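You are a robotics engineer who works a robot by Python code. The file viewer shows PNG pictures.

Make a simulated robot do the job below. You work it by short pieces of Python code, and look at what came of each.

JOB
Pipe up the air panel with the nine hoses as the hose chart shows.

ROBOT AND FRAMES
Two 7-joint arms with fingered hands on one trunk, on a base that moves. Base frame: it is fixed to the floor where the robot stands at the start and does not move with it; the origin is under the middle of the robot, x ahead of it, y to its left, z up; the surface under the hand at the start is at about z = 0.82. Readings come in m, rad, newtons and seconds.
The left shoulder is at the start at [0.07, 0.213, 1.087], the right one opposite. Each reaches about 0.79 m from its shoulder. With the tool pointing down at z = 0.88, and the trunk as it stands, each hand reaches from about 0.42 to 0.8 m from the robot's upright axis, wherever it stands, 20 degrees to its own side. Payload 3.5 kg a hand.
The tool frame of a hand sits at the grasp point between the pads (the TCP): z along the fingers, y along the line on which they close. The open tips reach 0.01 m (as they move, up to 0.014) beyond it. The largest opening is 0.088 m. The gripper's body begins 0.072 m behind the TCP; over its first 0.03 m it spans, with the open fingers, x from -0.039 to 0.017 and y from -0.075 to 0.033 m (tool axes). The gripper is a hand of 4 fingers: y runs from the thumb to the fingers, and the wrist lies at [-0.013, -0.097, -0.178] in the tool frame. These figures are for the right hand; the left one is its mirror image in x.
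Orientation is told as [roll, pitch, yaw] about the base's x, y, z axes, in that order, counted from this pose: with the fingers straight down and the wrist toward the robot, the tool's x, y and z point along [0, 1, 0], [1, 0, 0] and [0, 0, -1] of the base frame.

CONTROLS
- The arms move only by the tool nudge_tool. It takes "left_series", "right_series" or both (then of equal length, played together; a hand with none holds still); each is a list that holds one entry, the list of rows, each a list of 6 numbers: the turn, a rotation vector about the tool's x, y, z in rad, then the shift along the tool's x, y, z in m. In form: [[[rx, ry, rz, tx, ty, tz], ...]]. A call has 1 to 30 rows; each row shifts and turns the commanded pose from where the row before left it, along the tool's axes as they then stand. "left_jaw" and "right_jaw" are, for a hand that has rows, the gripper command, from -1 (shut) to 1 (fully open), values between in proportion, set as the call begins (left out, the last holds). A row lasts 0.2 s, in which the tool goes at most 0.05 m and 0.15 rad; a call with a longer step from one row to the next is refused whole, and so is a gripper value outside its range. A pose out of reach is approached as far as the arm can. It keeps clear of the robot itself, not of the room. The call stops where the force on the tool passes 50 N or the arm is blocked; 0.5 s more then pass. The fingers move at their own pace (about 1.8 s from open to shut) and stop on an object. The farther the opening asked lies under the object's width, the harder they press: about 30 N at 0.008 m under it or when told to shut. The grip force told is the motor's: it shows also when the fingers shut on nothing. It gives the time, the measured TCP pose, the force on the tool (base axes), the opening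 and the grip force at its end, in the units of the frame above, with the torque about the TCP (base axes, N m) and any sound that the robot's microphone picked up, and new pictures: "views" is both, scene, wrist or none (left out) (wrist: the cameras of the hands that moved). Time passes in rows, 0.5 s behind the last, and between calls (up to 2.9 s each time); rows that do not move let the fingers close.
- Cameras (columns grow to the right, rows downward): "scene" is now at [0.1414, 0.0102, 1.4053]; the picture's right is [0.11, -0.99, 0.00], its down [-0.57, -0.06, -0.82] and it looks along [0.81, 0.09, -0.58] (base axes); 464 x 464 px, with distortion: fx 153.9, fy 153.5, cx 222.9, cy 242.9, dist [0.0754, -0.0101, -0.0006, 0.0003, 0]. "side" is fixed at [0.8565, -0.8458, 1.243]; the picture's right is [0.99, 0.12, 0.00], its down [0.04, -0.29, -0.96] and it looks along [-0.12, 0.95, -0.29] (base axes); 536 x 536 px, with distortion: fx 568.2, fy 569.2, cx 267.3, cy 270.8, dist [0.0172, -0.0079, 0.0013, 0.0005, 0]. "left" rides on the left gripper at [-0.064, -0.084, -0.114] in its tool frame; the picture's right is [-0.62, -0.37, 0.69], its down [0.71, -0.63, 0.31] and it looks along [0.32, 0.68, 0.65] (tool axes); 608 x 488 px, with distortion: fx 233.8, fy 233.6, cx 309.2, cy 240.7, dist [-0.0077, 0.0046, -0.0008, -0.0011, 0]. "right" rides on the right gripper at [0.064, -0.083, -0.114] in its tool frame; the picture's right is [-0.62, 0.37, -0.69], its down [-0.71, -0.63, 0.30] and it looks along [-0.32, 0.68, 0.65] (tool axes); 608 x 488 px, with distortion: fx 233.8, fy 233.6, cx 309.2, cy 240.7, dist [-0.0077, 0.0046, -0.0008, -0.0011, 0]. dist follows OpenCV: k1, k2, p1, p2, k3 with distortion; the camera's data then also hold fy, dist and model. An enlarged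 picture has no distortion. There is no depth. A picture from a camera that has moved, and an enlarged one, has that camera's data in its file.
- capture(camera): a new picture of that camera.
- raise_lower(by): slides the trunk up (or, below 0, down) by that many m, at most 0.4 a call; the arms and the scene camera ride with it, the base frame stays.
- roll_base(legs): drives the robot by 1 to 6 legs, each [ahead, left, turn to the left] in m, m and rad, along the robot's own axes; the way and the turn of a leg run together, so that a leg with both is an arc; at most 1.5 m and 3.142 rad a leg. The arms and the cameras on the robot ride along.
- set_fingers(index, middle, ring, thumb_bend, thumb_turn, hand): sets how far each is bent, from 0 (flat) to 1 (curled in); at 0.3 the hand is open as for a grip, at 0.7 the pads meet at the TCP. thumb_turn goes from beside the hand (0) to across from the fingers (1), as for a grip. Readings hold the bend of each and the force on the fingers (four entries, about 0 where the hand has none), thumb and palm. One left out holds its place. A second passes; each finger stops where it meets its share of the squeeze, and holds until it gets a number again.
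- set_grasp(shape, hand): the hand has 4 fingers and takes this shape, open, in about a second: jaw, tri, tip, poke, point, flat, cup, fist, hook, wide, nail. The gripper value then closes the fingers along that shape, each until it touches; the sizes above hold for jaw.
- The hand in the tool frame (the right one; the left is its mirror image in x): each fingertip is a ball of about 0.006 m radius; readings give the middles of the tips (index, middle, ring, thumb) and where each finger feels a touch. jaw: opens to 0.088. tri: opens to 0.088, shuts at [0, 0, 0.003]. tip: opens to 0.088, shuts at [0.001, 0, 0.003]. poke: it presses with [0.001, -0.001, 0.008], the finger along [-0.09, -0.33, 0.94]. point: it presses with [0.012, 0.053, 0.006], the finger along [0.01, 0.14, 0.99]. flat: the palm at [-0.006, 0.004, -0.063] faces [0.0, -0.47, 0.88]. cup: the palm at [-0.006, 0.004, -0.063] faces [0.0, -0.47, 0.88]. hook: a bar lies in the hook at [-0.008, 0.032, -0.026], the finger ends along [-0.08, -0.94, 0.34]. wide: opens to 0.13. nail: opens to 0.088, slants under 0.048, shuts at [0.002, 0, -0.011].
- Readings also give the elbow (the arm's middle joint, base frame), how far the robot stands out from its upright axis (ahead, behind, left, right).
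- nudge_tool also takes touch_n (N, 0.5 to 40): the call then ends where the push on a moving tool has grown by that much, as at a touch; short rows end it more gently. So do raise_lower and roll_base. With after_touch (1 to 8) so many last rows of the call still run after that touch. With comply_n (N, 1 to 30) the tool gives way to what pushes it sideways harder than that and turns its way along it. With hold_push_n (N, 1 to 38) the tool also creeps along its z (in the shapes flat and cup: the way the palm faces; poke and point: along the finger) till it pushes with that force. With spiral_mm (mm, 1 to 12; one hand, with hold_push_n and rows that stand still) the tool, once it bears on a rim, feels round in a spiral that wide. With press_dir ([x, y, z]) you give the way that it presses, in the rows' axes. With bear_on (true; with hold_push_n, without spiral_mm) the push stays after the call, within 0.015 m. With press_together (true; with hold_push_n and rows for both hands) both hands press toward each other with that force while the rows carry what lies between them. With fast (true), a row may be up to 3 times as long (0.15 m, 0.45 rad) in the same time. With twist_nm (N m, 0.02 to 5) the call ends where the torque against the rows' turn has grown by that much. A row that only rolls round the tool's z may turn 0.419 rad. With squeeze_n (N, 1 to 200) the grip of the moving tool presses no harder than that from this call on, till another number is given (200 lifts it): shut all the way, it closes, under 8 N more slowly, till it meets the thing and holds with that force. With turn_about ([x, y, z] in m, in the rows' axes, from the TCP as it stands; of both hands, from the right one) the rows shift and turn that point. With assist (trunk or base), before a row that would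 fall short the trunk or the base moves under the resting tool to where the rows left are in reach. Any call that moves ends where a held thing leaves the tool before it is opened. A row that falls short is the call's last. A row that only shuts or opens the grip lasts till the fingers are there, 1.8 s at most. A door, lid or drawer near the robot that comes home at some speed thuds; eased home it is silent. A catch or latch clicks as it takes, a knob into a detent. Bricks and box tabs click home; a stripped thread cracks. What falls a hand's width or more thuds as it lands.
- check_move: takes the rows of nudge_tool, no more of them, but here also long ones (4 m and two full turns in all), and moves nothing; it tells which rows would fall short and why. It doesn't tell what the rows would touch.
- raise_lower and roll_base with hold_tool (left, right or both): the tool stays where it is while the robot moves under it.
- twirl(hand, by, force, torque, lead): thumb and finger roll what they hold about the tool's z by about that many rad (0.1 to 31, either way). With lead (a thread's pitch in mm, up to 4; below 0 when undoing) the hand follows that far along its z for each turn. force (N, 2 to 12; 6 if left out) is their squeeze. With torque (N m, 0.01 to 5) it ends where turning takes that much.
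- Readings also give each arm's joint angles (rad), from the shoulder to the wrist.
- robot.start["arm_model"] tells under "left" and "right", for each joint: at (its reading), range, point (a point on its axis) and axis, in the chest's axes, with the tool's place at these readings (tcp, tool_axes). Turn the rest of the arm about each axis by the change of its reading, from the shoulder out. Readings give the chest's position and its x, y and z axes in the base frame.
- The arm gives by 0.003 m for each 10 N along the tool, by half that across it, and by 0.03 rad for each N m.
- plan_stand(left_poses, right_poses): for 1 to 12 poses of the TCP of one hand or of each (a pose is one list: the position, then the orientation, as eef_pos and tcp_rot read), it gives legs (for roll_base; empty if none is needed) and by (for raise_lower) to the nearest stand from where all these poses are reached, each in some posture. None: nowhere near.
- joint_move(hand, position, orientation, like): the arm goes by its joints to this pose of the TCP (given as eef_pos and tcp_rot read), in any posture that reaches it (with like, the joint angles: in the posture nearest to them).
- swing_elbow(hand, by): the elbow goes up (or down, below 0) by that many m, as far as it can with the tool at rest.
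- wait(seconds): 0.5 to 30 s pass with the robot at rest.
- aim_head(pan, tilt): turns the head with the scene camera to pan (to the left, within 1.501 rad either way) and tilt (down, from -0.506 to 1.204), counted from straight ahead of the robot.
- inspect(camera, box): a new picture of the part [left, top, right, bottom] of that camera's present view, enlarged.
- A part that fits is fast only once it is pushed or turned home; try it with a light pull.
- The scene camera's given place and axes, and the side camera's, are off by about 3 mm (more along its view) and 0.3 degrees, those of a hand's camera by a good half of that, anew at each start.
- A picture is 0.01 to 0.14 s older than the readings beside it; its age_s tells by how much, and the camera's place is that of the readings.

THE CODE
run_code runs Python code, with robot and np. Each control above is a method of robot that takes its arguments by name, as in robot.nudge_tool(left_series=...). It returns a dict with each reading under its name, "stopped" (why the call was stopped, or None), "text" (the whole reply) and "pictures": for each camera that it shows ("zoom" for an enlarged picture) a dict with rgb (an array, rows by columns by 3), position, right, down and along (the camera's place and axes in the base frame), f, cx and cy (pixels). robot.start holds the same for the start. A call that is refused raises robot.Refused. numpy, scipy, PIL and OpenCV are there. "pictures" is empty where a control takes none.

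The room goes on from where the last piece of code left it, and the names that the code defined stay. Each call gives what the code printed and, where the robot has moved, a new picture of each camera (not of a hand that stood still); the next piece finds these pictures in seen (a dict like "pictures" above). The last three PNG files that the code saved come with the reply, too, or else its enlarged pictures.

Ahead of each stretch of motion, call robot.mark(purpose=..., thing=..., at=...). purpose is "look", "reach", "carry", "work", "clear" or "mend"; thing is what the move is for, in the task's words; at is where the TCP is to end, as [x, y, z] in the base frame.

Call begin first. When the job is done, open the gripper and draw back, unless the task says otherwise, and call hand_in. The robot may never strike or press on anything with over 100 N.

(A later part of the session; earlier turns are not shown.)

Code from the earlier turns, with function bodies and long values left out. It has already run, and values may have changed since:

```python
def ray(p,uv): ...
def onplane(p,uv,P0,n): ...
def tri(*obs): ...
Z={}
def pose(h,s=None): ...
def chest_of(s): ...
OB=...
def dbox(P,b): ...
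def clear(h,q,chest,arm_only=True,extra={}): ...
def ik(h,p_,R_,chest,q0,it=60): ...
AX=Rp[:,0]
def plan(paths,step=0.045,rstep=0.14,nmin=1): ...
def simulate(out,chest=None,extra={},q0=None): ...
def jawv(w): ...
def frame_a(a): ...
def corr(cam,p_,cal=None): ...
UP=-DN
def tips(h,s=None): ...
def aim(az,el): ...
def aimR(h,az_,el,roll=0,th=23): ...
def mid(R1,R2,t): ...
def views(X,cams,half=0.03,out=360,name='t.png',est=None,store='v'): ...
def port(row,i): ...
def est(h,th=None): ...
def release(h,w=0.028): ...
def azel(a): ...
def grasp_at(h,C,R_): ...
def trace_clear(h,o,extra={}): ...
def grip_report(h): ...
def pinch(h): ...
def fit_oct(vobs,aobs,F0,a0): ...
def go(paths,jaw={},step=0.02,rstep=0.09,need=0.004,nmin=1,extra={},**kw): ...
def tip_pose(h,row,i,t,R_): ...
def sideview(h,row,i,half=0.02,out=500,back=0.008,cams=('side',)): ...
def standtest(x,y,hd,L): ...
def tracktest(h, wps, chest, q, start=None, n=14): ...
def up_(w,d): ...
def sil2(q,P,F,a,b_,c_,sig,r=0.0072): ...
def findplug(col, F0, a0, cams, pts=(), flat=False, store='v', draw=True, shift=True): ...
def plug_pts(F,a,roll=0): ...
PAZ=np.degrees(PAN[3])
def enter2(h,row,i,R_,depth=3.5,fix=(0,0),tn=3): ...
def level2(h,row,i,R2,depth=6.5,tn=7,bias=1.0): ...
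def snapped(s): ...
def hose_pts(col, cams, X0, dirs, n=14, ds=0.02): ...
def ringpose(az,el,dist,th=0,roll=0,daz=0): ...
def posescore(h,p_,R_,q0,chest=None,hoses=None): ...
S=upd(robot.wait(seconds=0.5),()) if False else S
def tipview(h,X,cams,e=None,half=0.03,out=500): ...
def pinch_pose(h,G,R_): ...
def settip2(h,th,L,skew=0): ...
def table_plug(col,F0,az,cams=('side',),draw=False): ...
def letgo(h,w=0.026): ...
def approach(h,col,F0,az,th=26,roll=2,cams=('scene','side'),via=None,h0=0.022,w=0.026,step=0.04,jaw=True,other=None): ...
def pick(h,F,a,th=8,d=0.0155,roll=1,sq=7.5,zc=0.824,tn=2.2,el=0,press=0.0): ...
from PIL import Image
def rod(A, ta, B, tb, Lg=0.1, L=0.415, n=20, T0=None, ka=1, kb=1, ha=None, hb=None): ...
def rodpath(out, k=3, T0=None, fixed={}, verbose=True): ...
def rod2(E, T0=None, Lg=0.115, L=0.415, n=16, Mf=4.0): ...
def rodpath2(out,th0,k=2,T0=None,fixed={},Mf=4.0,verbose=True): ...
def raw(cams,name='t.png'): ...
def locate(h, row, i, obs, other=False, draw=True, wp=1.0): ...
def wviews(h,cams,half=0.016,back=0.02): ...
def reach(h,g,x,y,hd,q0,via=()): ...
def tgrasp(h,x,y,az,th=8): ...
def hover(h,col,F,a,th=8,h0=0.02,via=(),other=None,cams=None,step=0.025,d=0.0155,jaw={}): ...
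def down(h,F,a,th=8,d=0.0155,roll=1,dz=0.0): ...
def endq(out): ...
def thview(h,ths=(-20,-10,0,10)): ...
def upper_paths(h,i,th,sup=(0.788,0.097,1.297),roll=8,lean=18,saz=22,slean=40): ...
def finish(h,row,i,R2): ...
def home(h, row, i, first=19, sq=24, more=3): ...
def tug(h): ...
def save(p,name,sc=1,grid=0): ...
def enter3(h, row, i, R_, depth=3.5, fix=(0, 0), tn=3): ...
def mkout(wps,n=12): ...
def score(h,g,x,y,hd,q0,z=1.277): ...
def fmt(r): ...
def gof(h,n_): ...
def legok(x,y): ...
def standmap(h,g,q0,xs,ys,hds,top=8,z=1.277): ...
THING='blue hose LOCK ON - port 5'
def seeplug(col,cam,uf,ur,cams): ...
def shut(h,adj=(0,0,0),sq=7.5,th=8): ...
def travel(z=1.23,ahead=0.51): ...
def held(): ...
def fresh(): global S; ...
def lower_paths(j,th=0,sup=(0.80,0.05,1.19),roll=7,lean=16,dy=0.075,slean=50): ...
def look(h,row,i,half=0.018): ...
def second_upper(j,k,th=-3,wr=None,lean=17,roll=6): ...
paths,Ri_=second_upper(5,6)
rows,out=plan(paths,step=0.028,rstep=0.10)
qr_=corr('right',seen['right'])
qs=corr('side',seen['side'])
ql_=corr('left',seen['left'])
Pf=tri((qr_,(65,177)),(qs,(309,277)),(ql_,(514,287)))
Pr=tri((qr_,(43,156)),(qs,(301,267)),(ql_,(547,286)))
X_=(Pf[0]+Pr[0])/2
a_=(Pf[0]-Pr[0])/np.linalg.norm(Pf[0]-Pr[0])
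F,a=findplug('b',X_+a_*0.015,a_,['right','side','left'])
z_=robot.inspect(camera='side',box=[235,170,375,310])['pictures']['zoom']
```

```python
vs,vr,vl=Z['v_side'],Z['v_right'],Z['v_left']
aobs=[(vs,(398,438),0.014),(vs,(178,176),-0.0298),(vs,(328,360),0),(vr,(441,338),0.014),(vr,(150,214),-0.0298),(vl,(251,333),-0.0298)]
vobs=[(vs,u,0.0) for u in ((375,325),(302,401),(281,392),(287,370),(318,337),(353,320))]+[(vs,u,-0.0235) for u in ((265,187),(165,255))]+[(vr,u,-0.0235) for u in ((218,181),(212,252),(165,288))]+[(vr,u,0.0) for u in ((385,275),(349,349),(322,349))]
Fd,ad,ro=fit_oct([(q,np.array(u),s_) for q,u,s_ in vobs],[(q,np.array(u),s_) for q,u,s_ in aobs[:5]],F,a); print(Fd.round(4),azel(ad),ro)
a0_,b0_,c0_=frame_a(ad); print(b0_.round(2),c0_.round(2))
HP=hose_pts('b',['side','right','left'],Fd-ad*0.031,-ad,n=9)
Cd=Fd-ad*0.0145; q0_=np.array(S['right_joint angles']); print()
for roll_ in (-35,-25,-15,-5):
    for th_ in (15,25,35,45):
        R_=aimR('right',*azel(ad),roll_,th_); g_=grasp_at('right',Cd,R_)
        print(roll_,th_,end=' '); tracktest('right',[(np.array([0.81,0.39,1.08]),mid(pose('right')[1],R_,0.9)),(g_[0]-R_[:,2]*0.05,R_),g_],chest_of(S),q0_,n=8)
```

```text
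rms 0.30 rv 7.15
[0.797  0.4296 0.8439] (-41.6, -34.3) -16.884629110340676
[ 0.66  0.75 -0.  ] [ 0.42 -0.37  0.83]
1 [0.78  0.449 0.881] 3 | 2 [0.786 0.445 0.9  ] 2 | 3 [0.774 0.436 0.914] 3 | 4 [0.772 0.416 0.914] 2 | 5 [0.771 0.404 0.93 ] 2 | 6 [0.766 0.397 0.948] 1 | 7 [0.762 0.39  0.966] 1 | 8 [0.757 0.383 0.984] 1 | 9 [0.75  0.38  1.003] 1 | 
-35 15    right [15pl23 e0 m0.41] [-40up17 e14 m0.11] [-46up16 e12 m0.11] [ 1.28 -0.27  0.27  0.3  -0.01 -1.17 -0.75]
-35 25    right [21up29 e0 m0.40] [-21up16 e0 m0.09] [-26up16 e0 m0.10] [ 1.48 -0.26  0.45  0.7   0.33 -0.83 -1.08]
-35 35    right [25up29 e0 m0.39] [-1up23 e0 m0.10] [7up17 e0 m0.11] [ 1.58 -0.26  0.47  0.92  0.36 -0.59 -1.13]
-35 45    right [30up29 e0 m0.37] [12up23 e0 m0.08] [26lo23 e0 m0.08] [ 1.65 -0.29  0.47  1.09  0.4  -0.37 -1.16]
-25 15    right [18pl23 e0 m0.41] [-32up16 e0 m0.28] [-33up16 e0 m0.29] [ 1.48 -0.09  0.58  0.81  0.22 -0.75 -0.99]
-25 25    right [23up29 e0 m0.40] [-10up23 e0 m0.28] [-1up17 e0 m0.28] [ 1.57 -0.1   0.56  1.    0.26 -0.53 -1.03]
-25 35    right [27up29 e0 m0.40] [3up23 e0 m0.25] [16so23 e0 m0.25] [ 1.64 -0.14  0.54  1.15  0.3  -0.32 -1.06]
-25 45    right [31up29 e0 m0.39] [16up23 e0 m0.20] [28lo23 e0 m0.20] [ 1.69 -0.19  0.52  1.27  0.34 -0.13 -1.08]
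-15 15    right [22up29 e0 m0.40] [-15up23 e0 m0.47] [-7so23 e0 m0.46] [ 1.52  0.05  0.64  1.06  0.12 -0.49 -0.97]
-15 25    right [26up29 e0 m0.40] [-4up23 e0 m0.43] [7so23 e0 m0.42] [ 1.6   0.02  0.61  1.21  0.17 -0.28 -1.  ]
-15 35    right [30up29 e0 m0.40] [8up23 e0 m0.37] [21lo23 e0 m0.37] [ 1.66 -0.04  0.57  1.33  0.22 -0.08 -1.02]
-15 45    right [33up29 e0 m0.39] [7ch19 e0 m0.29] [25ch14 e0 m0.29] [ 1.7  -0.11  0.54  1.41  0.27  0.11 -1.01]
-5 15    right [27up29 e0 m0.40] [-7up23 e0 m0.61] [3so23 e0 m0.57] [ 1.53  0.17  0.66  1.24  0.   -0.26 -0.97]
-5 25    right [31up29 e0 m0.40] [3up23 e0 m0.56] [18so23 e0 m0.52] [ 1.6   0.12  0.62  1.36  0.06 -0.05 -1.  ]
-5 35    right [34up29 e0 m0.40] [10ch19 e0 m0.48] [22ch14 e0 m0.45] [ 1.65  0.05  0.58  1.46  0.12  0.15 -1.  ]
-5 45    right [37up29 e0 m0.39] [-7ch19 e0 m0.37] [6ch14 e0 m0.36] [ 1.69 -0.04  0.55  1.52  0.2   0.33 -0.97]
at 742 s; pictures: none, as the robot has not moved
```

```python
def sp(u,v): return (235+u*140/900-0.5,170+v*140/900-0.5)
o1,v1=ray(qr_,(118,149)); _,v2=ray(qr_,(3,145)); n_=np.cross(v1,v2)
ST=np.array([onplane(qs,sp(*u),o1,n_) for u in ((600,552),(560,562),(520,580),(480,598),(440,620),(395,643),(350,665))]); print(ST.round(3))
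o1,v1=ray(qr_,(43,156)); _,v2=ray(qr_,(2,110)); n_=np.cross(v1,v2)
ST2=np.array([onplane(qs,sp(*u),o1,n_) for u in ((430,630),(400,590),(370,550),(335,512),(300,490))]); print(ST2.round(3))
from scipy.interpolate import interp1d
STd=interp1d(np.linspace(0,1,len(ST)),ST,axis=0)(np.linspace(0,1,40)); STd=np.vstack([STd,[port('L',5)-AX*t for t in np.linspace(0,0.03,8)]])
def fingers(h,p_,R_,w=0.024):
    r=w/2+0.005; L=[]
    for A,B,rad in (((0,r,0.003),(0.004,r+0.011,-0.012),0.0065),((0.004,r+0.011,-0.012),(0.007,0.04,-0.03),0.008),((0.007,0.04,-0.03),(0.009,0.03,-0.071),0.009),((0,-r,0.003),(0,-r-0.012,-0.015),0.0075),((0,-r-0.012,-0.015),(0,-0.032,-0.045),0.01),((-0.008,0.04,-0.03),(-0.008,0.018,-0.026),0.008),((-0.024,0.035,-0.04),(-0.024,0.017,-0.034),0.008)):
        for t in np.linspace(0,1,5): L.append([*(np.array(A)*(1-t)+np.array(B)*t),rad])
    L=np.array(L)
    if h=='left': L[:,0]*=-1
    L[:,:3]=L[:,:3]@R_.T+p_; return L
def hclear(h,p_,R_,H,w=0.024):
    L=fingers(h,p_,R_,w); d=np.linalg.norm(L[:,None,:3]-H[None],axis=2)-L[:,None,3]-0.003; return d.min(),int(d.min(1).argmin())
for daz in (0,-12):
  for roll_ in (-5,5,12,17):
    for th_ in (15,22,30):
        R_=aimR('right',azel(ad)[0]+daz,azel(ad)[1],roll_,th_); g_=grasp_at('right',Fd-ad*0.0135,R_)
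        hc=min(hclear('right',g_[0]+UP*t,R_,STd) for t in np.linspace(0,0.06,7))
        print(daz,roll_,th_,'strand %.0f %d'%(hc[0]*1000,hc[1]),end=' '); tracktest('right',[(np.array([0.80,0.39,1.08]),mid(pose('right')[1],R_,0.9)),(g_[0]+[-0.003,-0.01,0.05],R_),g_],chest_of(S),q0_,n=8)
```

```text
[[0.837 0.459 0.892]
 [0.823 0.457 0.889]
 [0.808 0.456 0.882]
 [0.794 0.455 0.874]
 [0.779 0.455 0.866]
 [0.762 0.454 0.856]
 [0.746 0.453 0.847]]
[[0.776 0.446 0.864]
 [0.764 0.458 0.876]
 [0.751 0.471 0.887]
 [0.736 0.49  0.896]
 [0.72  0.518 0.897]]
0 -5 15 strand -8 3    right [33up29 e0 m0.40] [6up23 e0 m0.64] [8lo23 e0 m0.57] [ 1.53  0.17  0.66  1.23 -0.   -0.26 -0.97]
0 -5 22 strand -10 26    right [36up29 e0 m0.40] [11up23 e0 m0.60] [14lo23 e0 m0.54] [ 1.58  0.14  0.63  1.32  0.04 -0.12 -0.99]
0 -5 30 strand -9 2    right [39up29 e0 m0.39] [11ch19 e0 m0.55] [22lo23 e0 m0.49] [ 1.63  0.09  0.6   1.41  0.09  0.05 -1.01]
0 5 15 strand -10 6    right [38up29 e0 m0.40] [13up23 e0 m0.73] [6ch11 e0 m0.66] [ 1.5   0.26  0.66  1.35 -0.14 -0.07 -1.01]
0 5 22 strand -9 5    right [41up29 e0 m0.40] [10ch19 e0 m0.68] [6ch12 e0 m0.62] [ 1.55  0.22  0.63  1.44 -0.1   0.09 -1.03]
0 5 30 strand -9 25    right [43up29 e0 m0.39] [2ch19 e0 m0.62] [2ch13 e0 m0.57] [ 1.59  0.17  0.6   1.51 -0.05  0.26 -1.03]
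0 12 15 strand -9 8    right [41up29 e0 m0.40] [7ch13 e0 m0.66] [-14ch11 e0 m0.71] [ 1.46  0.31  0.66  1.41 -0.26  0.05 -1.05]
0 12 22 strand -10 7    right [44up29 e0 m0.40] [2ch19 e0 m0.60] [-14ch12 e0 m0.67] [ 1.51  0.27  0.62  1.49 -0.22  0.21 -1.07]
0 12 30 strand -10 5    right [47up29 e0 m0.39] [-10ch19 e0 m0.55] [-16ch13 e0 m0.61] [ 1.55  0.21  0.59  1.56 -0.16  0.39 -1.08]
0 17 15 strand -6 7    right [44up29 e0 m0.40] [-10ch13 e0 m0.61] [-30ch11 e0 m0.74] [ 1.42  0.34  0.66  1.44 -0.35  0.13 -1.09]
0 17 22 strand -8 7    right [46up29 e0 m0.40] [-12ch14 e0 m0.56] [-28ch12 e0 m0.70] [ 1.47  0.3   0.62  1.52 -0.31  0.29 -1.12]
0 17 30 strand -9 7    right [49up29 e0 m0.39] [-16ch14 e0 m0.51] [-30ch12 e0 m0.64] [ 1.52  0.24  0.58  1.58 -0.26  0.48 -1.12]
-12 -5 15 strand -9 11    right [32up29 e0 m0.40] [8up23 e0 m0.66] [11lo23 e0 m0.59] [ 1.55  0.19  0.65  1.36  0.01 -0.05 -0.81]
-12 -5 22 strand -9 5    right [34up29 e0 m0.40] [13up23 e0 m0.60] [16lo23 e0 m0.54] [ 1.6   0.14  0.63  1.42  0.07  0.07 -0.81]
-12 -5 30 strand -9 25    right [36up29 e0 m0.39] [10ch19 e0 m0.53] [19ch14 e0 m0.47] [ 1.64  0.06  0.6   1.47  0.15  0.2  -0.79]
-12 5 15 strand -9 10    right [37up29 e0 m0.40] [12ch19 e0 m0.64] [-5ch12 e0 m0.66] [ 1.52  0.26  0.64  1.47 -0.13  0.18 -0.86]
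-12 5 22 strand -10 10    right [39up29 e0 m0.39] [6ch19 e0 m0.60] [-4ch13 e0 m0.60] [ 1.57  0.2   0.61  1.53 -0.06  0.31 -0.84]
-12 5 30 strand -10 6    right [42up29 e0 m0.39] [0ch19 e0 m0.57] [-5ch13 e0 m0.51] [ 1.62  0.11  0.58  1.57  0.04  0.45 -0.79]
-12 12 15 strand -4 10    right [41up29 e0 m0.40] [-9ch14 e0 m0.56] [-26ch12 e0 m0.70] [ 1.48  0.3   0.63  1.52 -0.25  0.32 -0.91]
-12 12 22 strand -7 8    right [43up29 e0 m0.39] [-7ch14 e0 m0.53] [-22ch12 e0 m0.63] [ 1.53  0.23  0.6   1.58 -0.18  0.46 -0.89]
-12 12 30 strand -9 8    right [45up29 e0 m0.39] [-15ch16 e0 m0.50] [-25ch13 e0 m0.53] [ 1.58  0.13  0.56  1.62 -0.06  0.61 -0.81]
-12 17 15 strand -1 5    right [44up29 e0 m0.40] [-25ch14 e0 m0.51] [-38ch12 e0 m0.71] [ 1.44  0.31  0.62  1.54 -0.36  0.41 -0.97]
-12 17 22 strand -4 7    right [46up29 e0 m0.39] [-26ch14 e0 m0.48] [-39ch12 e0 m0.65] [ 1.49  0.25  0.58  1.6  -0.28  0.56 -0.94]
-12 17 30 strand -7 7    right [48up29 e0 m0.39] [-27ch16 e0 m0.45] [-36ch13 e0 m0.54] [ 1.56  0.13  0.54  1.64 -0.15  0.72 -0.83]
at 742 s; pictures: none, as the robot has not moved
```

```python
res_=[]; ch_=chest_of(S); qm=np.array([1.6,0.1,0.62,1.4,0.06,0.0,-1.0])
for daz in (10,0,-10,-20,-30,-40):
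  for roll_ in (-35,-28,-20,-12,-5,3,10,17):
    for th_ in (10,20,30,40,50,60):
      for d_ in (0.008,0.013):
        R_=aimR('right',azel(ad)[0]+daz,azel(ad)[1],roll_,th_); g_=grasp_at('right',Fd-ad*d_,R_)
        hc=hclear('right',*g_,STd,w=0.022)
        if hc[0]<-0.003: continue
        q,e=ik('right',*g_,ch_,qm); c=clear('right',q,ch_,False); L=fingers('right',*g_,w=0.022); fc=min((dbox(L[:,:3],b)-L[:,3]).min() for b in OB.values())
        res_.append((min(hc[0]+0.008,c[0],fc+0.004)-e,daz,roll_,th_,d_,round(hc[0]*1000),c,round(fc*1000)))
res_.sort(key=lambda t:-t[0])
for r in res_[:30]: print(r[1:])
```

```text
(-40, -12, 20, 0.008, 6, (0.015, 'low', 23), 19)
(-40, -28, 60, 0.008, 5, (0.0129, 'low', 23), 16)
(-20, -35, 50, 0.008, 4, (0.0129, 'low', 23), 14)
(-20, -20, 40, 0.008, 5, (0.0122, 'low', 23), 17)
(0, -35, 40, 0.008, 4, (0.0175, 'low', 23), 14)
(-30, -20, 50, 0.008, 4, (0.0165, 'low', 23), 17)
(-40, -12, 10, 0.013, 10, (0.0116, 'chart', 12), 22)
(10, -35, 40, 0.008, 3, (0.0253, 'up', 16), 14)
(-10, -28, 40, 0.008, 3, (0.0119, 'low', 23), 16)
(-40, -12, 10, 0.008, 13, (0.0111, 'chart', 12), 19)
(-30, -28, 50, 0.008, 5, (0.0108, 'low', 23), 16)
(-40, -20, 50, 0.013, 3, (0.0178, 'low', 23), 20)
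(-40, -28, 50, 0.013, 4, (0.0107, 'low', 23), 19)
(-10, -35, 40, 0.013, 2, (0.0129, 'low', 23), 17)
(-30, -35, 50, 0.013, 3, (0.0101, 'low', 23), 17)
(0, -20, 30, 0.008, 3, (0.01, 'low', 23), 17)
(-30, -35, 60, 0.008, 2, (0.0151, 'low', 23), 14)
(-10, -35, 40, 0.008, 6, (0.0099, 'low', 23), 14)
(-30, -12, 10, 0.013, 2, (0.01, 'low', 23), 19)
(-40, -12, 20, 0.013, 2, (0.018, 'low', 23), 22)
(-40, -35, 60, 0.013, 2, (0.012, 'low', 23), 17)
(-30, -20, 40, 0.013, 2, (0.0139, 'low', 23), 20)
(0, -28, 40, 0.008, 2, (0.0182, 'low', 23), 16)
(-20, -28, 50, 0.008, 2, (0.0156, 'low', 23), 16)
(10, -35, 40, 0.013, 2, (0.0283, 'up', 16), 17)
(10, -35, 60, 0.013, 1, (0.0166, 'chart', 14), 17)
(-10, -20, 30, 0.013, 1, (0.0098, 'low', 23), 20)
(-20, -28, 40, 0.013, 1, (0.0104, 'low', 23), 19)
(10, -35, 50, 0.013, 1, (0.0318, 'table', 28), 17)
(-40, -35, 60, 0.008, 6, (0.009, 'low', 23), 14)
at 742 s; pictures: none, as the robot has not moved
```

```python
PLG=np.array([[*(Fd+ad*s_),0.0072 if -0.024<s_<-0.003 else (0.0035 if s_>0 else 0.0055)] for s_ in np.linspace(-0.03,0.012,22)])
ST2d=interp1d(np.linspace(0,1,len(ST2)),ST2,axis=0)(np.linspace(0,1,20))
def allclear(h,p_,R_,w,q):
    L=fingers(h,p_,R_,w); hs=hclear(h,p_,R_,np.vstack([STd,ST2d]),w)[0]; pc=(np.linalg.norm(L[:,None,:3]-PLG[None,:,:3],axis=2)-L[:,None,3]-PLG[None,:,3]).min()
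    fc=min((dbox(L[:,:3],b)-L[:,3]).min() for b in OB.values()); q,e=ik(h,p_,R_,ch_,q); c=clear(h,q,ch_,False)[0]-e
    return np.array([hs,pc,fc,c]),q
res_=[]
dirs=[aim(az_,el_) for az_ in (-50,-65,-80,-95) for el_ in (0,15,30,45)]
for daz in (8,0,-8):
  for roll_ in (-35,-28,-22):
    for th_ in (32,40,48):
      for d_ in (0.010,0.013):
        R_=aimR('right',azel(ad)[0]+daz,azel(ad)[1],roll_,th_); g_=grasp_at('right',Fd-ad*d_,R_); c0,q=allclear('right',*g_,0.026,qm)
        if c0[0]<-0.003 or c0[3]<0.008: continue
        for dv in dirs:
            C=[c0]; qq=q
            for t in (0.006,0.012,0.02,0.03,0.045): c,qq=allclear('right',g_[0]+dv*t,R_,0.026,qq); C.append(c)
            m=np.min(C,0); res_.append((min(m[0]+0.004,m[1]+0.001,m[3]-0.006),daz,roll_,th_,d_,azel(dv),(m*1000).round(1)))
res_.sort(key=lambda t:-t[0])
for r in res_[:20]: print(r[1:])
```

```text
(-8, -35, 40, 0.013, (-65.0, 30.0), array([-4.9, -2.3,  9.5,  4.8]))
(0, -28, 40, 0.01, (-65.0, 30.0), array([-5.6, -1.8, 11.9, 10.9]))
(-8, -35, 48, 0.013, (-65.0, 30.0), array([-5.8, -2.3, 14.2, 13. ]))
(-8, -28, 48, 0.01, (-65.0, 30.0), array([-5.9, -1. , 12.1, 14.1]))
(0, -28, 40, 0.013, (-65.0, 30.0), array([-6.1, -1.8, 13.7, 12.7]))
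(-8, -28, 48, 0.01, (-65.0, 15.0), array([-6.1, -1.5, 10.4,  7.7]))
(8, -28, 40, 0.01, (-65.0, 30.0), array([-6.1, -2.7, 16.1, 16.4]))
(0, -35, 40, 0.01, (-65.0, 30.0), array([-5.3, -3.1, 12.7,  7. ]))
(0, -35, 48, 0.01, (-65.0, 30.0), array([-6. , -3.1, 14.5, 16.2]))
(8, -35, 48, 0.01, (-50.0, 0.0), array([-6.3, -0.6, 11.7,  7.7]))
(-8, -28, 40, 0.013, (-65.0, 30.0), array([-6.4, -1. ,  9.3,  7.6]))
(0, -22, 40, 0.01, (-50.0, 30.0), array([-5.6,  2. ,  3. ,  3.6]))
(-8, -35, 40, 0.01, (-80.0, 45.0), array([-6.3, -3.4, 14.5, 10.5]))
(0, -22, 32, 0.01, (-95.0, 45.0), array([-6.5, -3.3, 17.5, 12.5]))
(0, -28, 32, 0.013, (-65.0, 30.0), array([-6.5, -1.8,  9. ,  4.3]))
(-8, -35, 48, 0.013, (-65.0, 15.0), array([-6.6, -3.4, 12.4,  6.2]))
(-8, -35, 48, 0.01, (-65.0, 15.0), array([-6.6, -2.5, 10.6,  4.1]))
(0, -28, 40, 0.013, (-65.0, 0.0), array([-6.3, -3.5, 11.3,  3.4]))
(0, -35, 48, 0.013, (-50.0, 15.0), array([-6.6, -0.6,  8.2,  3.5]))
(-8, -28, 48, 0.01, (-50.0, 30.0), array([-6.6,  1.6,  3.4,  5.3]))
at 742 s; pictures: none, as the robot has not moved
```

```python
res_=[]
for daz in (-24,-30,-36,-42):
  for roll_ in (-20,-16,-12,-8):
    for th_ in (0,6,12,18,24):
      for d_ in (0.0115,):
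        R_=aimR('right',azel(ad)[0]+daz,azel(ad)[1],roll_,th_); g_=grasp_at('right',Fd-ad*d_,R_); c0,q=allclear('right',*g_,0.028,qm)
        if c0[0]<-0.003 or c0[3]<0.006: continue
        y_=R_[:,1]; mis=np.degrees(np.arcsin(y_@ad)); rl=np.degrees(np.arctan2(y_@c0_,y_@b0_))
        for dv in (-R_[:,2],aim(-90,60),aim(-90,45)):
            C=[c0]; qq=q
            for t in (0.006,0.012,0.02,0.035,0.06): c,qq=allclear('right',g_[0]+dv*t,R_,0.028,qq); C.append(c)
            m=np.min(C,0); res_.append((min(m[0]+0.003,m[1]+0.002,m[3]-0.008),daz,roll_,th_,d_,azel(dv),(m*1000).round(1),round(mis),round(rl),clear('right',q,ch_,False)[1:]))
res_.sort(key=lambda t:-t[0])
for r in res_[:20]: print(r[1:])
```

```text
(-36, -12, 12, 0.0115, (-90.0, 60.0), array([ 6.1,  1.9, 20.6, 13.4]), 30, 9, ('low', 23))
(-36, -12, 18, 0.0115, (-90.0, 60.0), array([ 1.6,  1.9, 20.7, 14.4]), 30, 9, ('low', 23))
(-30, -8, 12, 0.0115, (-90.0, 60.0), array([ 2.9,  2.6, 20.5, 11.7]), 25, 9, ('chart', 12))
(-30, -8, 12, 0.0115, (-90.0, 45.0), array([ 2.9,  2.2, 20.5, 11.7]), 25, 9, ('chart', 12))
(-36, -12, 18, 0.0115, (-90.0, 45.0), array([ 1.6,  1.6, 20.7, 14.4]), 30, 9, ('low', 23))
(-36, -12, 12, 0.0115, (-90.0, 45.0), array([ 6.1,  1.6, 20.6, 13.4]), 30, 9, ('low', 23))
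(-36, -8, 18, 0.0115, (-51.9, 72.2), array([ 2.9,  1.9, 17.3, 11.6]), 30, 13, ('chart', 13))
(-36, -8, 18, 0.0115, (-90.0, 60.0), array([ 2.9,  1.9, 21.7, 11.6]), 30, 13, ('chart', 13))
(-36, -8, 18, 0.0115, (-90.0, 45.0), array([ 2.9,  1.9, 21.7, 11.6]), 30, 13, ('chart', 13))
(-42, -8, 24, 0.0115, (-90.0, 60.0), array([ 2.7,  1. , 21.7, 11.2]), 34, 17, ('chart', 14))
(-42, -8, 24, 0.0115, (-90.0, 45.0), array([ 2.7,  1. , 21.7, 11.2]), 34, 17, ('chart', 14))
(-42, -16, 6, 0.0115, (-90.0, 60.0), array([ 7.4,  1. , 18.7, 13.1]), 34, 8, ('low', 23))
(-42, -16, 18, 0.0115, (-90.0, 60.0), array([ 5.4,  1. , 19.6, 13.5]), 34, 8, ('low', 23))
(-42, -16, 12, 0.0115, (-90.0, 60.0), array([ 7.4,  1. , 19.6, 13.2]), 34, 8, ('low', 23))
(-42, -16, 24, 0.0115, (-90.0, 60.0), array([ 1.2,  1. , 19.6, 14.1]), 34, 8, ('low', 23))
(-42, -12, 12, 0.0115, (-54.6, 65.2), array([ 6.6,  1. , 13.3, 11.1]), 34, 12, ('chart', 13))
(-42, -12, 12, 0.0115, (-90.0, 60.0), array([ 7.5,  1. , 20.7, 12.7]), 34, 12, ('chart', 13))
(-42, -12, 12, 0.0115, (-90.0, 45.0), array([ 7.5,  1. , 20.7, 12.7]), 34, 12, ('chart', 13))
(-42, -12, 24, 0.0115, (-90.0, 60.0), array([ 1.6,  1. , 20.7, 18.7]), 34, 12, ('low', 23))
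(-42, -12, 24, 0.0115, (-90.0, 45.0), array([ 1.6,  1. , 20.7, 18.7]), 34, 12, ('low', 23))
at 742 s; pictures: none, as the robot has not moved
```

```python
Rg_=aimR('right',azel(ad)[0]-30,azel(ad)[1],-10,13); gd=grasp_at('right',Fd-ad*0.0125,Rg_); dv=aim(-90,60)
print(allclear('right',*gd,0.028,qm)[0]*1000)
pl_,Rl_=pose('left'); pr_,Rr_=pose('right')
wl=(np.array([0.81,0.60,1.18]),aimR('left',45,0,4,20))
paths={'left':[(pl_+[-0.01,0.015,0.06],mid(Rl_,wl[1],0.15)),(np.array([0.81,0.56,1.16]),mid(Rl_,wl[1],0.8)),wl],
       'right':[(np.array([0.80,0.30,1.09]),mid(Rr_,Rg_,0.45)),(np.array([0.795,0.35,0.99]),mid(Rr_,Rg_,0.85)),(gd[0]+dv*0.07,Rg_),(gd[0]+dv*0.028,Rg_)]}
rows,out=plan(paths,step=0.025,rstep=0.10); simulate(out); trace_clear('right',out['right'])
```

```text
[ 0.6416  2.5724 20.0638 12.499 ]
 sim left n 17 err 0.0002 clear (0.0199, 'up', 25) limit margin 0.45 q [ 2.51  0.74  0.78  2.06  0.66  0.07 -1.18]
 sim right n 17 err 0.0002 clear (0.0133, 'up', 23) limit margin 0.35 q [ 1.64  0.24  0.67  1.51  0.12  0.08 -0.54]
 arm-arm 0.058
right 92pl29 89pl29 81pl29 71pl29 63pl29 56up29 39up29 26up29 23up29 15up23 14up23 13up23 14up23 22up23 25so23 20so23 20so23 18lo23
at 742 s; pictures: none, as the robot has not moved
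```

```python
paths['right']=[(np.array([0.798,0.30,1.09]),mid(Rr_,Rg_,0.45)),(np.array([0.789,0.35,0.99]),mid(Rr_,Rg_,0.85)),(gd[0]+dv*0.07+[-0.003,0,0],Rg_),(gd[0]+dv*0.028,Rg_)]
rows,out=plan(paths,step=0.025,rstep=0.10); trace_clear('right',out['right'])
robot.mark(purpose='mend',thing=THING,at=gd[0].tolist())
s=go(paths,{'left':jawv(0.028)},step=0.025,rstep=0.10,need=0.012)
tipview('right',Fd-ad*0.0125,['side','right','left'],e=(Fd,ad),half=0.035,out=500)
```

```text
right 92pl29 89pl29 82pl29 72pl29 64pl29 56up29 41up29 30up29 28up29 21up23 20up23 19up23 18up23 25up23 28so23 22so23 21so23 19lo23
t 746.8 stopped None base [0.2871, 0.4243, 0.0] chest z 1.2781
  left [0.8107, 0.6018, 1.1804] [ 19.4  -4.1 -45.1] F [-0.1, 0.7, -0.7] w 0.0267 g 0.1 ff [0.0, 0.1, 0.0, 0.1, 0.1, 0.0] q [2.519, 0.745, 0.771, 2.066, 0.648, 0.054, -1.178] clr (0.2238, 'chart', 16)
  right [0.7883, 0.4211, 0.8779] [21.7  8.4 24.1] F [1.0, -0.8, 0.1] w 0.0273 g 0.0 ff [0.0, 0.0, 0.1, 0.1, 0.0, 0.0] q [1.655, 0.244, 0.66, 1.527, 0.112, 0.094, -0.532] clr (0.0299, 'chart', 14)
  > left joints allow a turn about the tool's z of: [2.443, -2.443]
  > right joints allow a turn about the tool's z of: [1.571, -1.396]
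  > stops so far: 1, the hardest at 52 N
  off plan mm [0.7 1.8 0.4] deg 0.7
  off plan mm [-1.8 -0.5 -0.1] deg 0.2
at 747 s; pictures: scene, right, left, side, t.png
```

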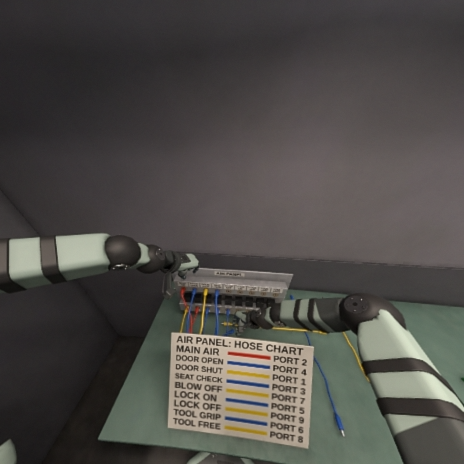

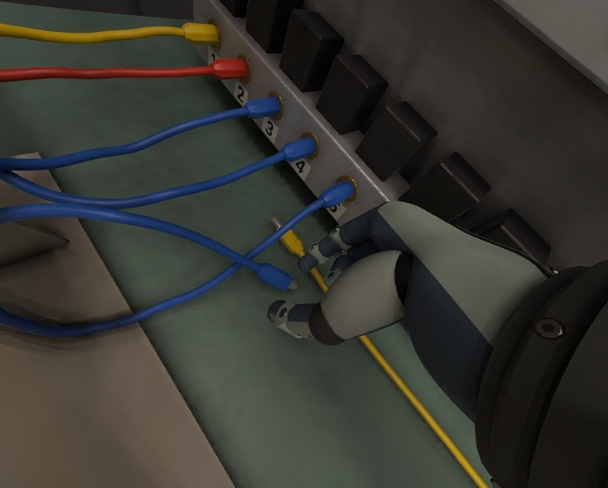

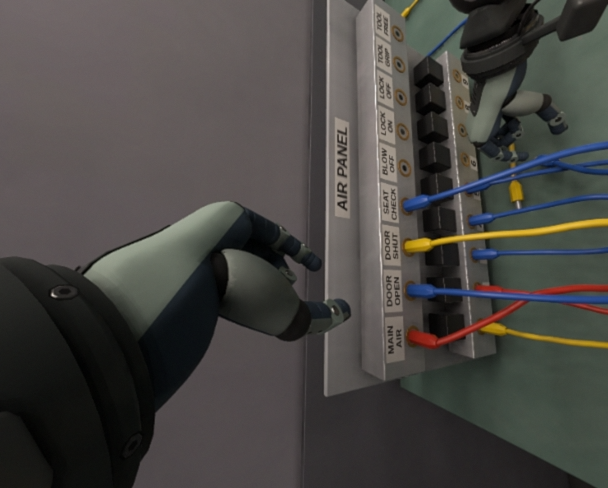

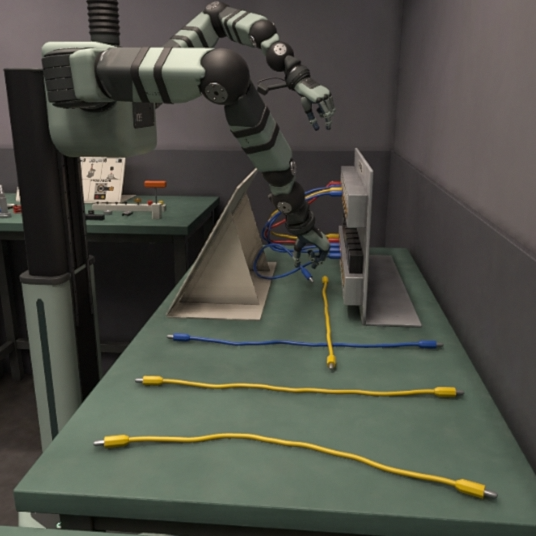

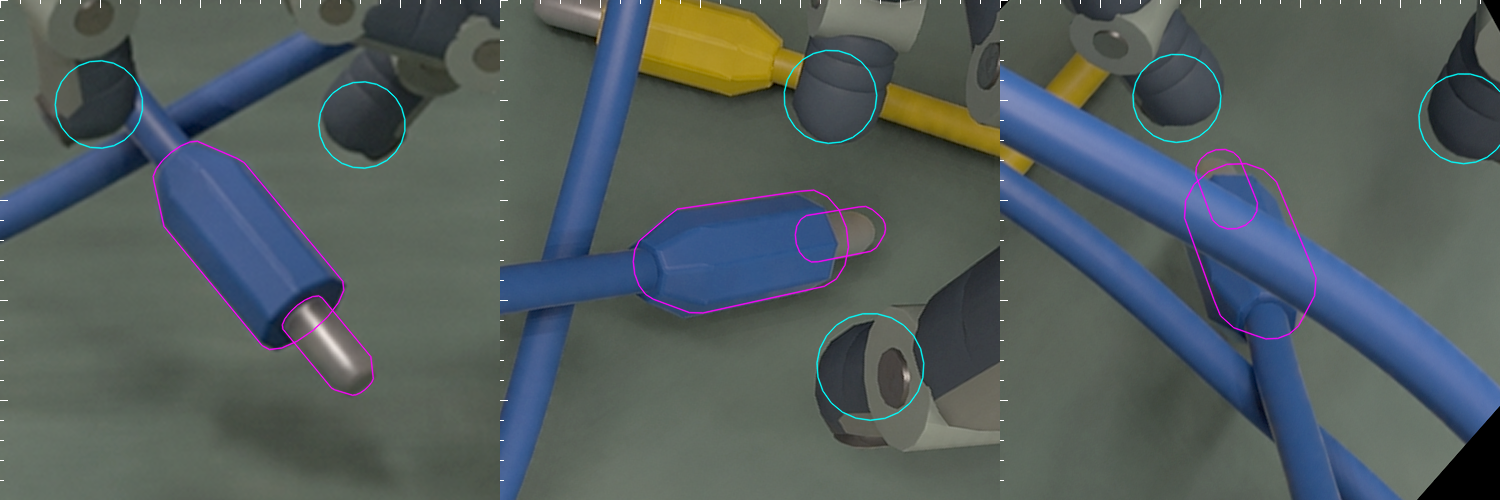

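```python
F1,a1=findplug('b',Fd,ad,['right','side'],pts=[('right',np.array([144,277]),-0.0298),('right',np.array([367,233]),0.014),('side',np.array([357,384]),0.014),('side',np.array([180,159]),-0.0298)],draw=False)
gd=grasp_at('right',F1-a1*0.0125,Rg_); print(gd[0].round(4))
s=go({'right':[(gd[0]+dv*0.012,Rg_),gd]},step=0.005,rstep=0.05,need=0.008,touch_n=3)
tipview('right',F1-a1*0.0125,['side','right','left'],e=(F1,a1),half=0.028,out=550)
```

```text
plug F [0.7959 0.4308 0.8432] az,el (-41.8, -35.5) cam shifts [ 0.8 -0.3] cost 33
[0.7891 0.4367 0.8532]
t 748.7 stopped None base [0.2871, 0.4243, 0.0] chest z 1.2781
  right [0.7897, 0.4359, 0.8544] [21.7  8.4 24.1] F [0.4, 0.2, 0.7] w 0.0273 g 0.1 ff [0.0, 0.1, 0.0, 0.1, 0.0, 0.1] q [1.578, 0.185, 0.661, 1.431, 0.098, 0.093, -0.529] clr (0.0196, 'chart', 13)
  > right joints allow a turn about the tool's z of: [1.396, -1.222]
  > stops so far: 1, the hardest at 52 N
  off plan mm [ 0.6 -0.8  1.2] deg 0.2
at 749 s; pictures: scene, right, side, t.png
```

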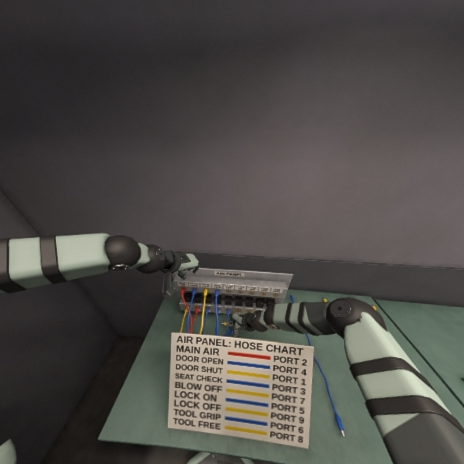

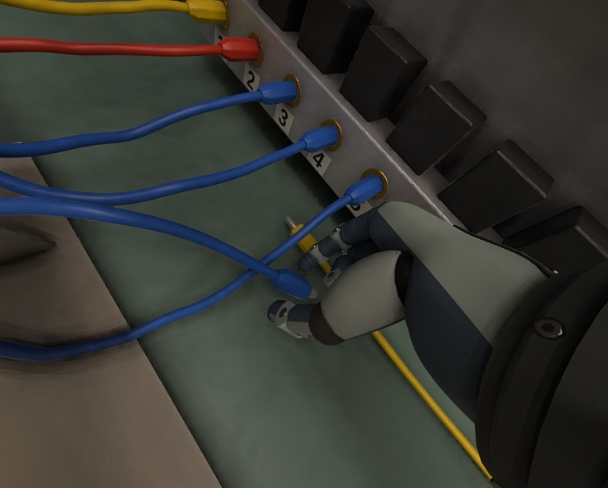

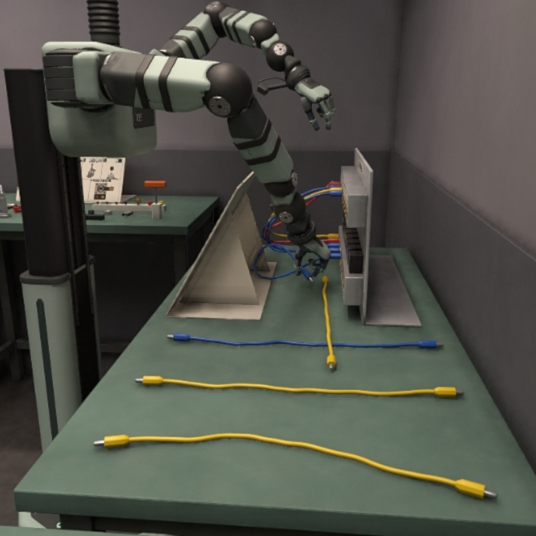

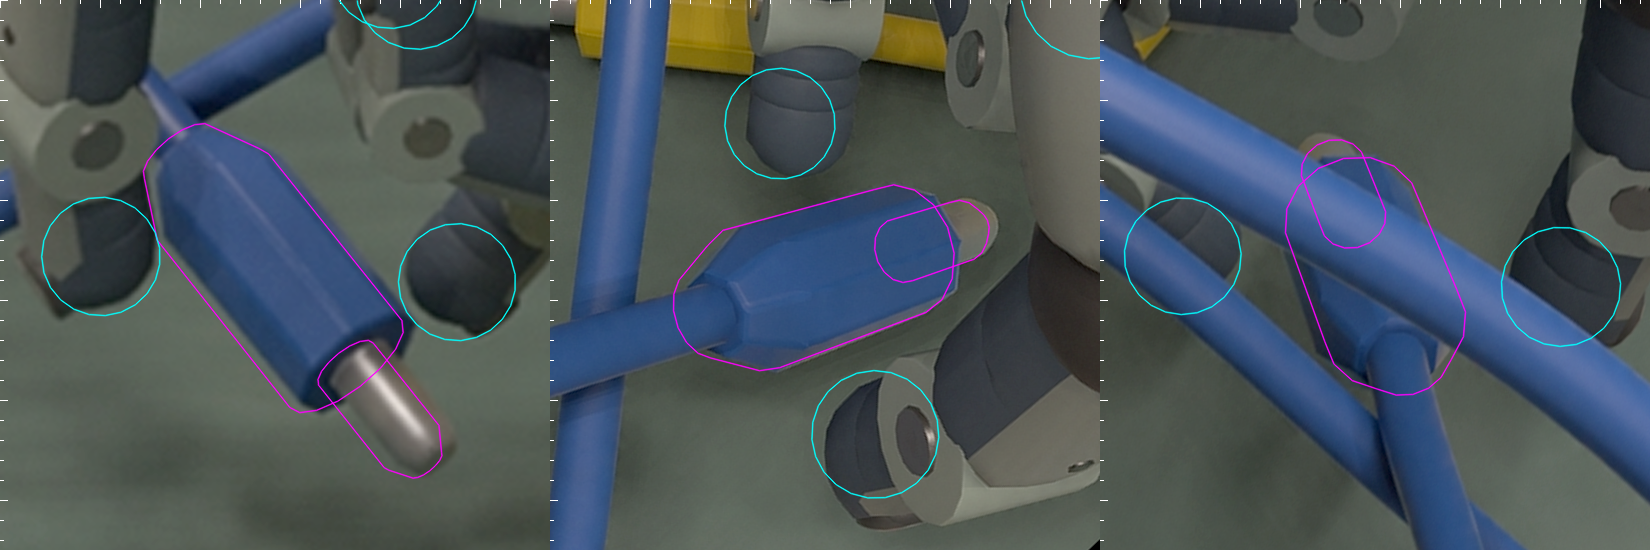

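```python
vs,vr,vl=Z['v_side'],Z['v_right'],Z['v_left']
Ti,e1=tri((vs,(459,275)),(vr,(252,122))); Tt,e2=tri((vs,(104,254)),(vr,(330,440)))
Pt,e3=tri((vs,(430,463)),(vr,(438,226))); Pr,e4=tri((vs,(182,143)),(vr,(162,312))); print(e1,e2,e3,e4,np.linalg.norm(Pt-Pr),np.linalg.norm(Ti-Tt))
def linegap(Ti,Tt,Pt,Pr):
    a=(Pt-Pr)/np.linalg.norm(Pt-Pr); y=(Ti-Tt)/np.linalg.norm(Ti-Tt); n=np.cross(a,y); n/=np.linalg.norm(n); n*=np.sign(n[2]); M=(Ti+Tt)/2
    x=np.linalg.solve(np.c_[a,-y,n],M-(Pt-a*0.014)); print('line is %.1f mm above the axis, %.1f behind the front, plug is %.1f toward the index'%(x[2]*1000,-x[0]*1000,x[1]*1000),azel(a)); return n,a,y,x
linegap(Ti,Tt,Pt,Pr); T_=tips('right'); n_,a_,y_,x_=linegap(T_[0],T_[3],Pt,Pr)
```

```text
[0.0002, 0.0002] [0.0005, 0.0005] [0.0002, 0.0002] [0.0004, 0.0004] 0.04461628987475181 0.03895512163288001
line is 0.6 mm above the axis, 13.0 behind the front, plug is -0.1 toward the index (-42.6, -35.6)
line is -0.7 mm above the axis, 13.8 behind the front, plug is -1.1 toward the index (-42.6, -35.6)
at 749 s; pictures: none, as the robot has not moved
```

```python
shut('right',adj=tuple(-n_*0.6),th=13)
tipview('right',pinch('right'),['side','right','left'],e=est('right'),half=0.028,out=550)
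```

```text
t 751.1 stopped None base [0.2871, 0.4243, 0.0] chest z 1.2781
  right [0.7896, 0.4358, 0.8544] [21.7  8.4 24.1] F [0.1, 0.4, 0.5] w 0.0103 g 7.5 ff [6.9, 0.1, 0.1, 0.1, 7.1, 0.0] q [1.578, 0.185, 0.661, 1.431, 0.098, 0.094, -0.529] clr (0.0196, 'chart', 13)
  > left_mean force: [-0.21, 0.07, -0.17]
  > right_mean force: [-0.04, -0.15, -0.12]
  > right_touch: [[0.0005, 0.0063, 0.0042], -, -, [0.0012, -0.0077, 0.0019]]
  > right joints allow a turn about the tool's z of: [1.396, -1.222]
  > stops so far: 1, the hardest at 52 N
 tips [[0.8, 8.9, 3.0], [-7.1, -1.7, -49.6], [0.0, -13.0, 2.1]] touch [[0.5, 6.3, 4.2], None, [1.2, -7.7, 1.9]]
  tips z [0.8506 0.8544]
at 751 s; pictures: scene, right, side, t.png
```

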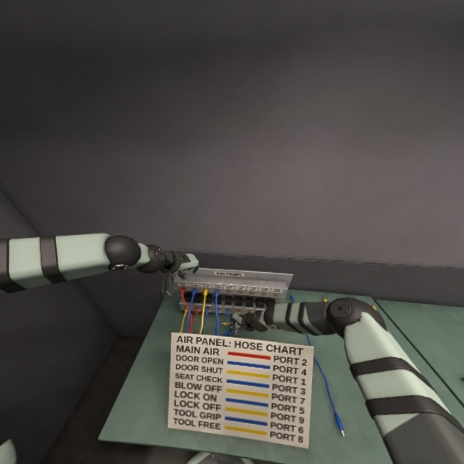

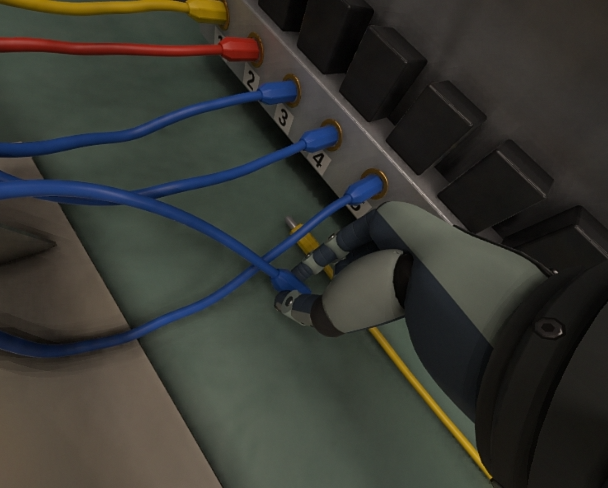

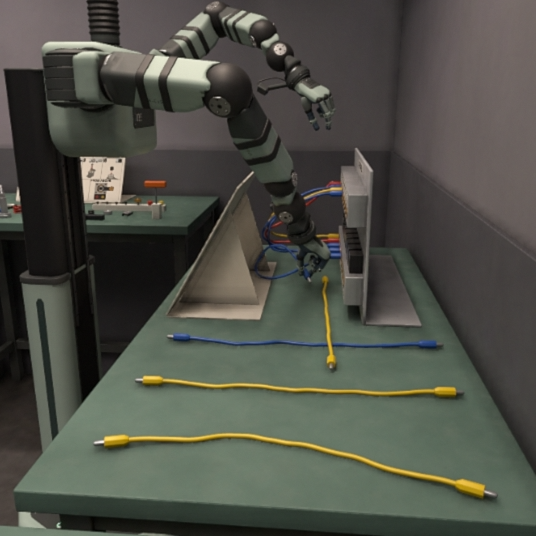

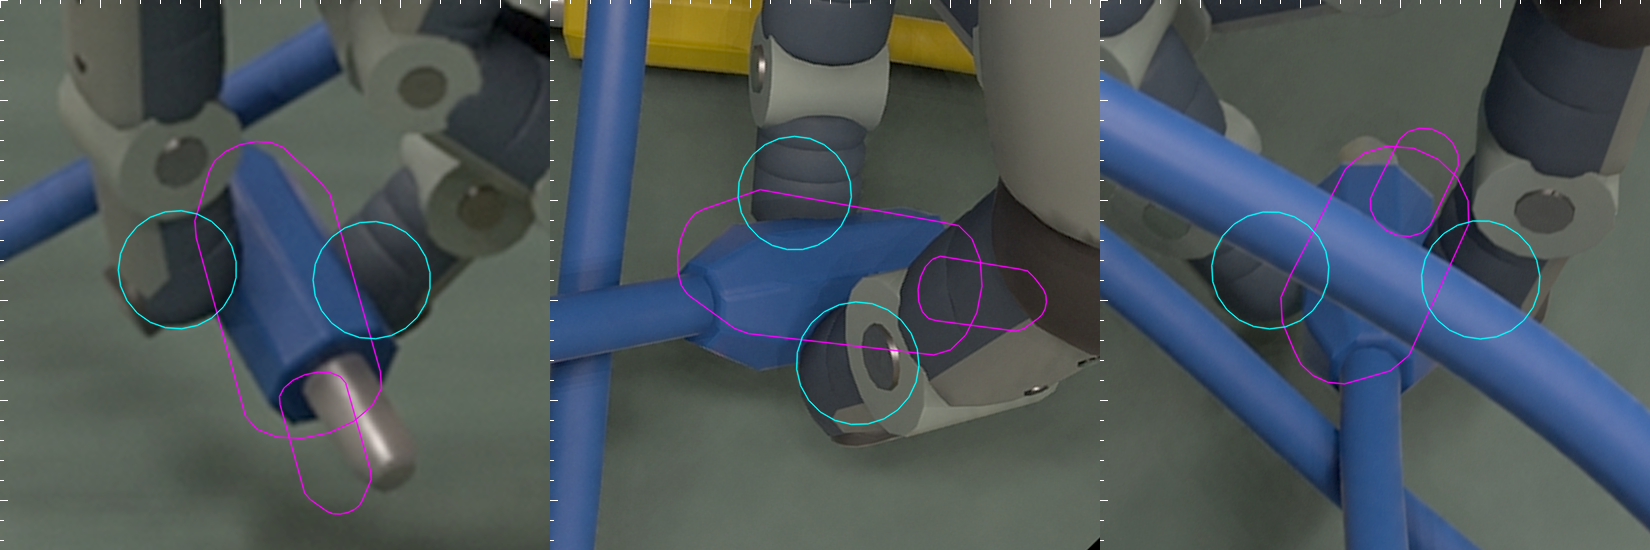

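```python
pr_,Rr_=pose('right'); settip2('right',5,0.028,skew=6); Ri_=aimR('right',PAZ-5,0,5,19); gR=tip_pose('right','U',6,(-9,0,0),Ri_)
paths={'right':[(pr_+[0.001,-0.010,0.03],mid(Rr_,Ri_,0.06)),(np.array([0.803,0.408,0.94]),mid(Rr_,Ri_,0.42)),(np.array([0.822,0.407,0.99]),mid(Rr_,Ri_,0.8)),gR]}
rows,out=plan(paths,step=0.02,rstep=0.10); simulate(out); trace_clear('right',out['right'])
res,Tl,th_e=rodpath2({'right':out['right']},(0,13),k=3,Mf=7,fixed={'left':('L',5)})
```

```text
sim right n 16 err 0.0001 clear (0.0112, 'up', 23) limit margin 0.58 q [ 2.09  0.21  0.44  1.66 -0.24 -0.13 -1.57]
 arm-arm 0.146
right 13lo23 14lo23 20so23 19so23 24so23 24up23 16up23 11up23 12up23 12up23 13up23 14up23 15up23 17up23 16up25 16up25 16up25
0 r (-50.3, 61.1) th -84 ky 0 kp 4| mid [0.676 0.51  0.802] xmin 0.676 zmin 0.749 clear -0.028 table
3 r (-23.3, 82.7) th -101 ky -1 kp 5| mid [0.711 0.486 0.768] xmin 0.710 zmin 0.750 clear -0.029 table
6 r (164.9, 87.3) th -102 ky -4 kp 4| mid [0.736 0.446 0.762] xmin 0.726 zmin 0.758 clear -0.027 table
9 r (171.1, 77.5) th -102 ky -6 kp 2| mid [0.765 0.414 0.77 ] xmin 0.740 zmin 0.770 clear -0.027 table
12 r (178.0, 68.0) th -102 ky -7 kp -1| mid [0.797 0.388 0.789] xmin 0.753 zmin 0.786 clear -0.029 table
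15 r (-175.7, 60.0) th -102 ky -9 kp -4| mid [0.823 0.366 0.824] xmin 0.764 zmin 0.812 clear -0.008 table
16 r (-174.8, 59.2) th -101 ky -9 kp -5| mid [0.826 0.363 0.83 ] xmin 0.765 zmin 0.816 clear -0.004 table
at 751 s; pictures: none, as the robot has not moved
```

```python
paths={'right':[(pr_+[0.0,-0.010,0.03],mid(Rr_,Ri_,0.06)),(np.array([0.797,0.408,0.94]),mid(Rr_,Ri_,0.42)),(np.array([0.817,0.407,0.99]),mid(Rr_,Ri_,0.8)),gR]}
rows,out=plan(paths,step=0.02,rstep=0.10); trace_clear('right',out['right'])
robot.mark(purpose='carry',thing=THING,at=gR[0].tolist())
s=go(paths,step=0.02,rstep=0.10,need=0.01,squeeze_n=10); grip_report('right')
look('right','U',6)
```

```text
right 13lo23 14lo23 21so23 22so23 27so23 26up23 20up23 17up23 17ch19 15ch19 15ch19 17ch19 20ch19 21up23 19up25 17up25 16up25
t 754.7 stopped None base [0.2871, 0.4243, 0.0] chest z 1.2764
  right [0.8321, 0.4124, 1.0274] [-19.   -5.3  86.8] F [0.4, -0.9, -1.1] w 0.0096 g 10.3 ff [8.9, 0.1, 0.0, 0.1, 8.9, 0.0] q [2.094, 0.22, 0.438, 1.676, -0.243, -0.127, -1.576] clr (0.1067, 'plate', 16)
  > right_touch: [[0.0002, 0.007, 0.004], -, -, [0.0011, -0.0074, 0.0021]]
  > right joints allow a turn about the tool's z of: [2.793, -1.745]
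  > stops so far: 1, the hardest at 52 N
  off plan mm [-0.4  0.2  0.1] deg 0.3
 tips [[0.9, 9.9, 3.7], [-7.1, -1.7, -49.6], [1.0, -10.8, 2.1]] touch [[0.2, 7.0, 4.0], None, [1.1, -7.4, 2.1]]
at 755 s; pictures: scene, right, side, a.png, w.png
```

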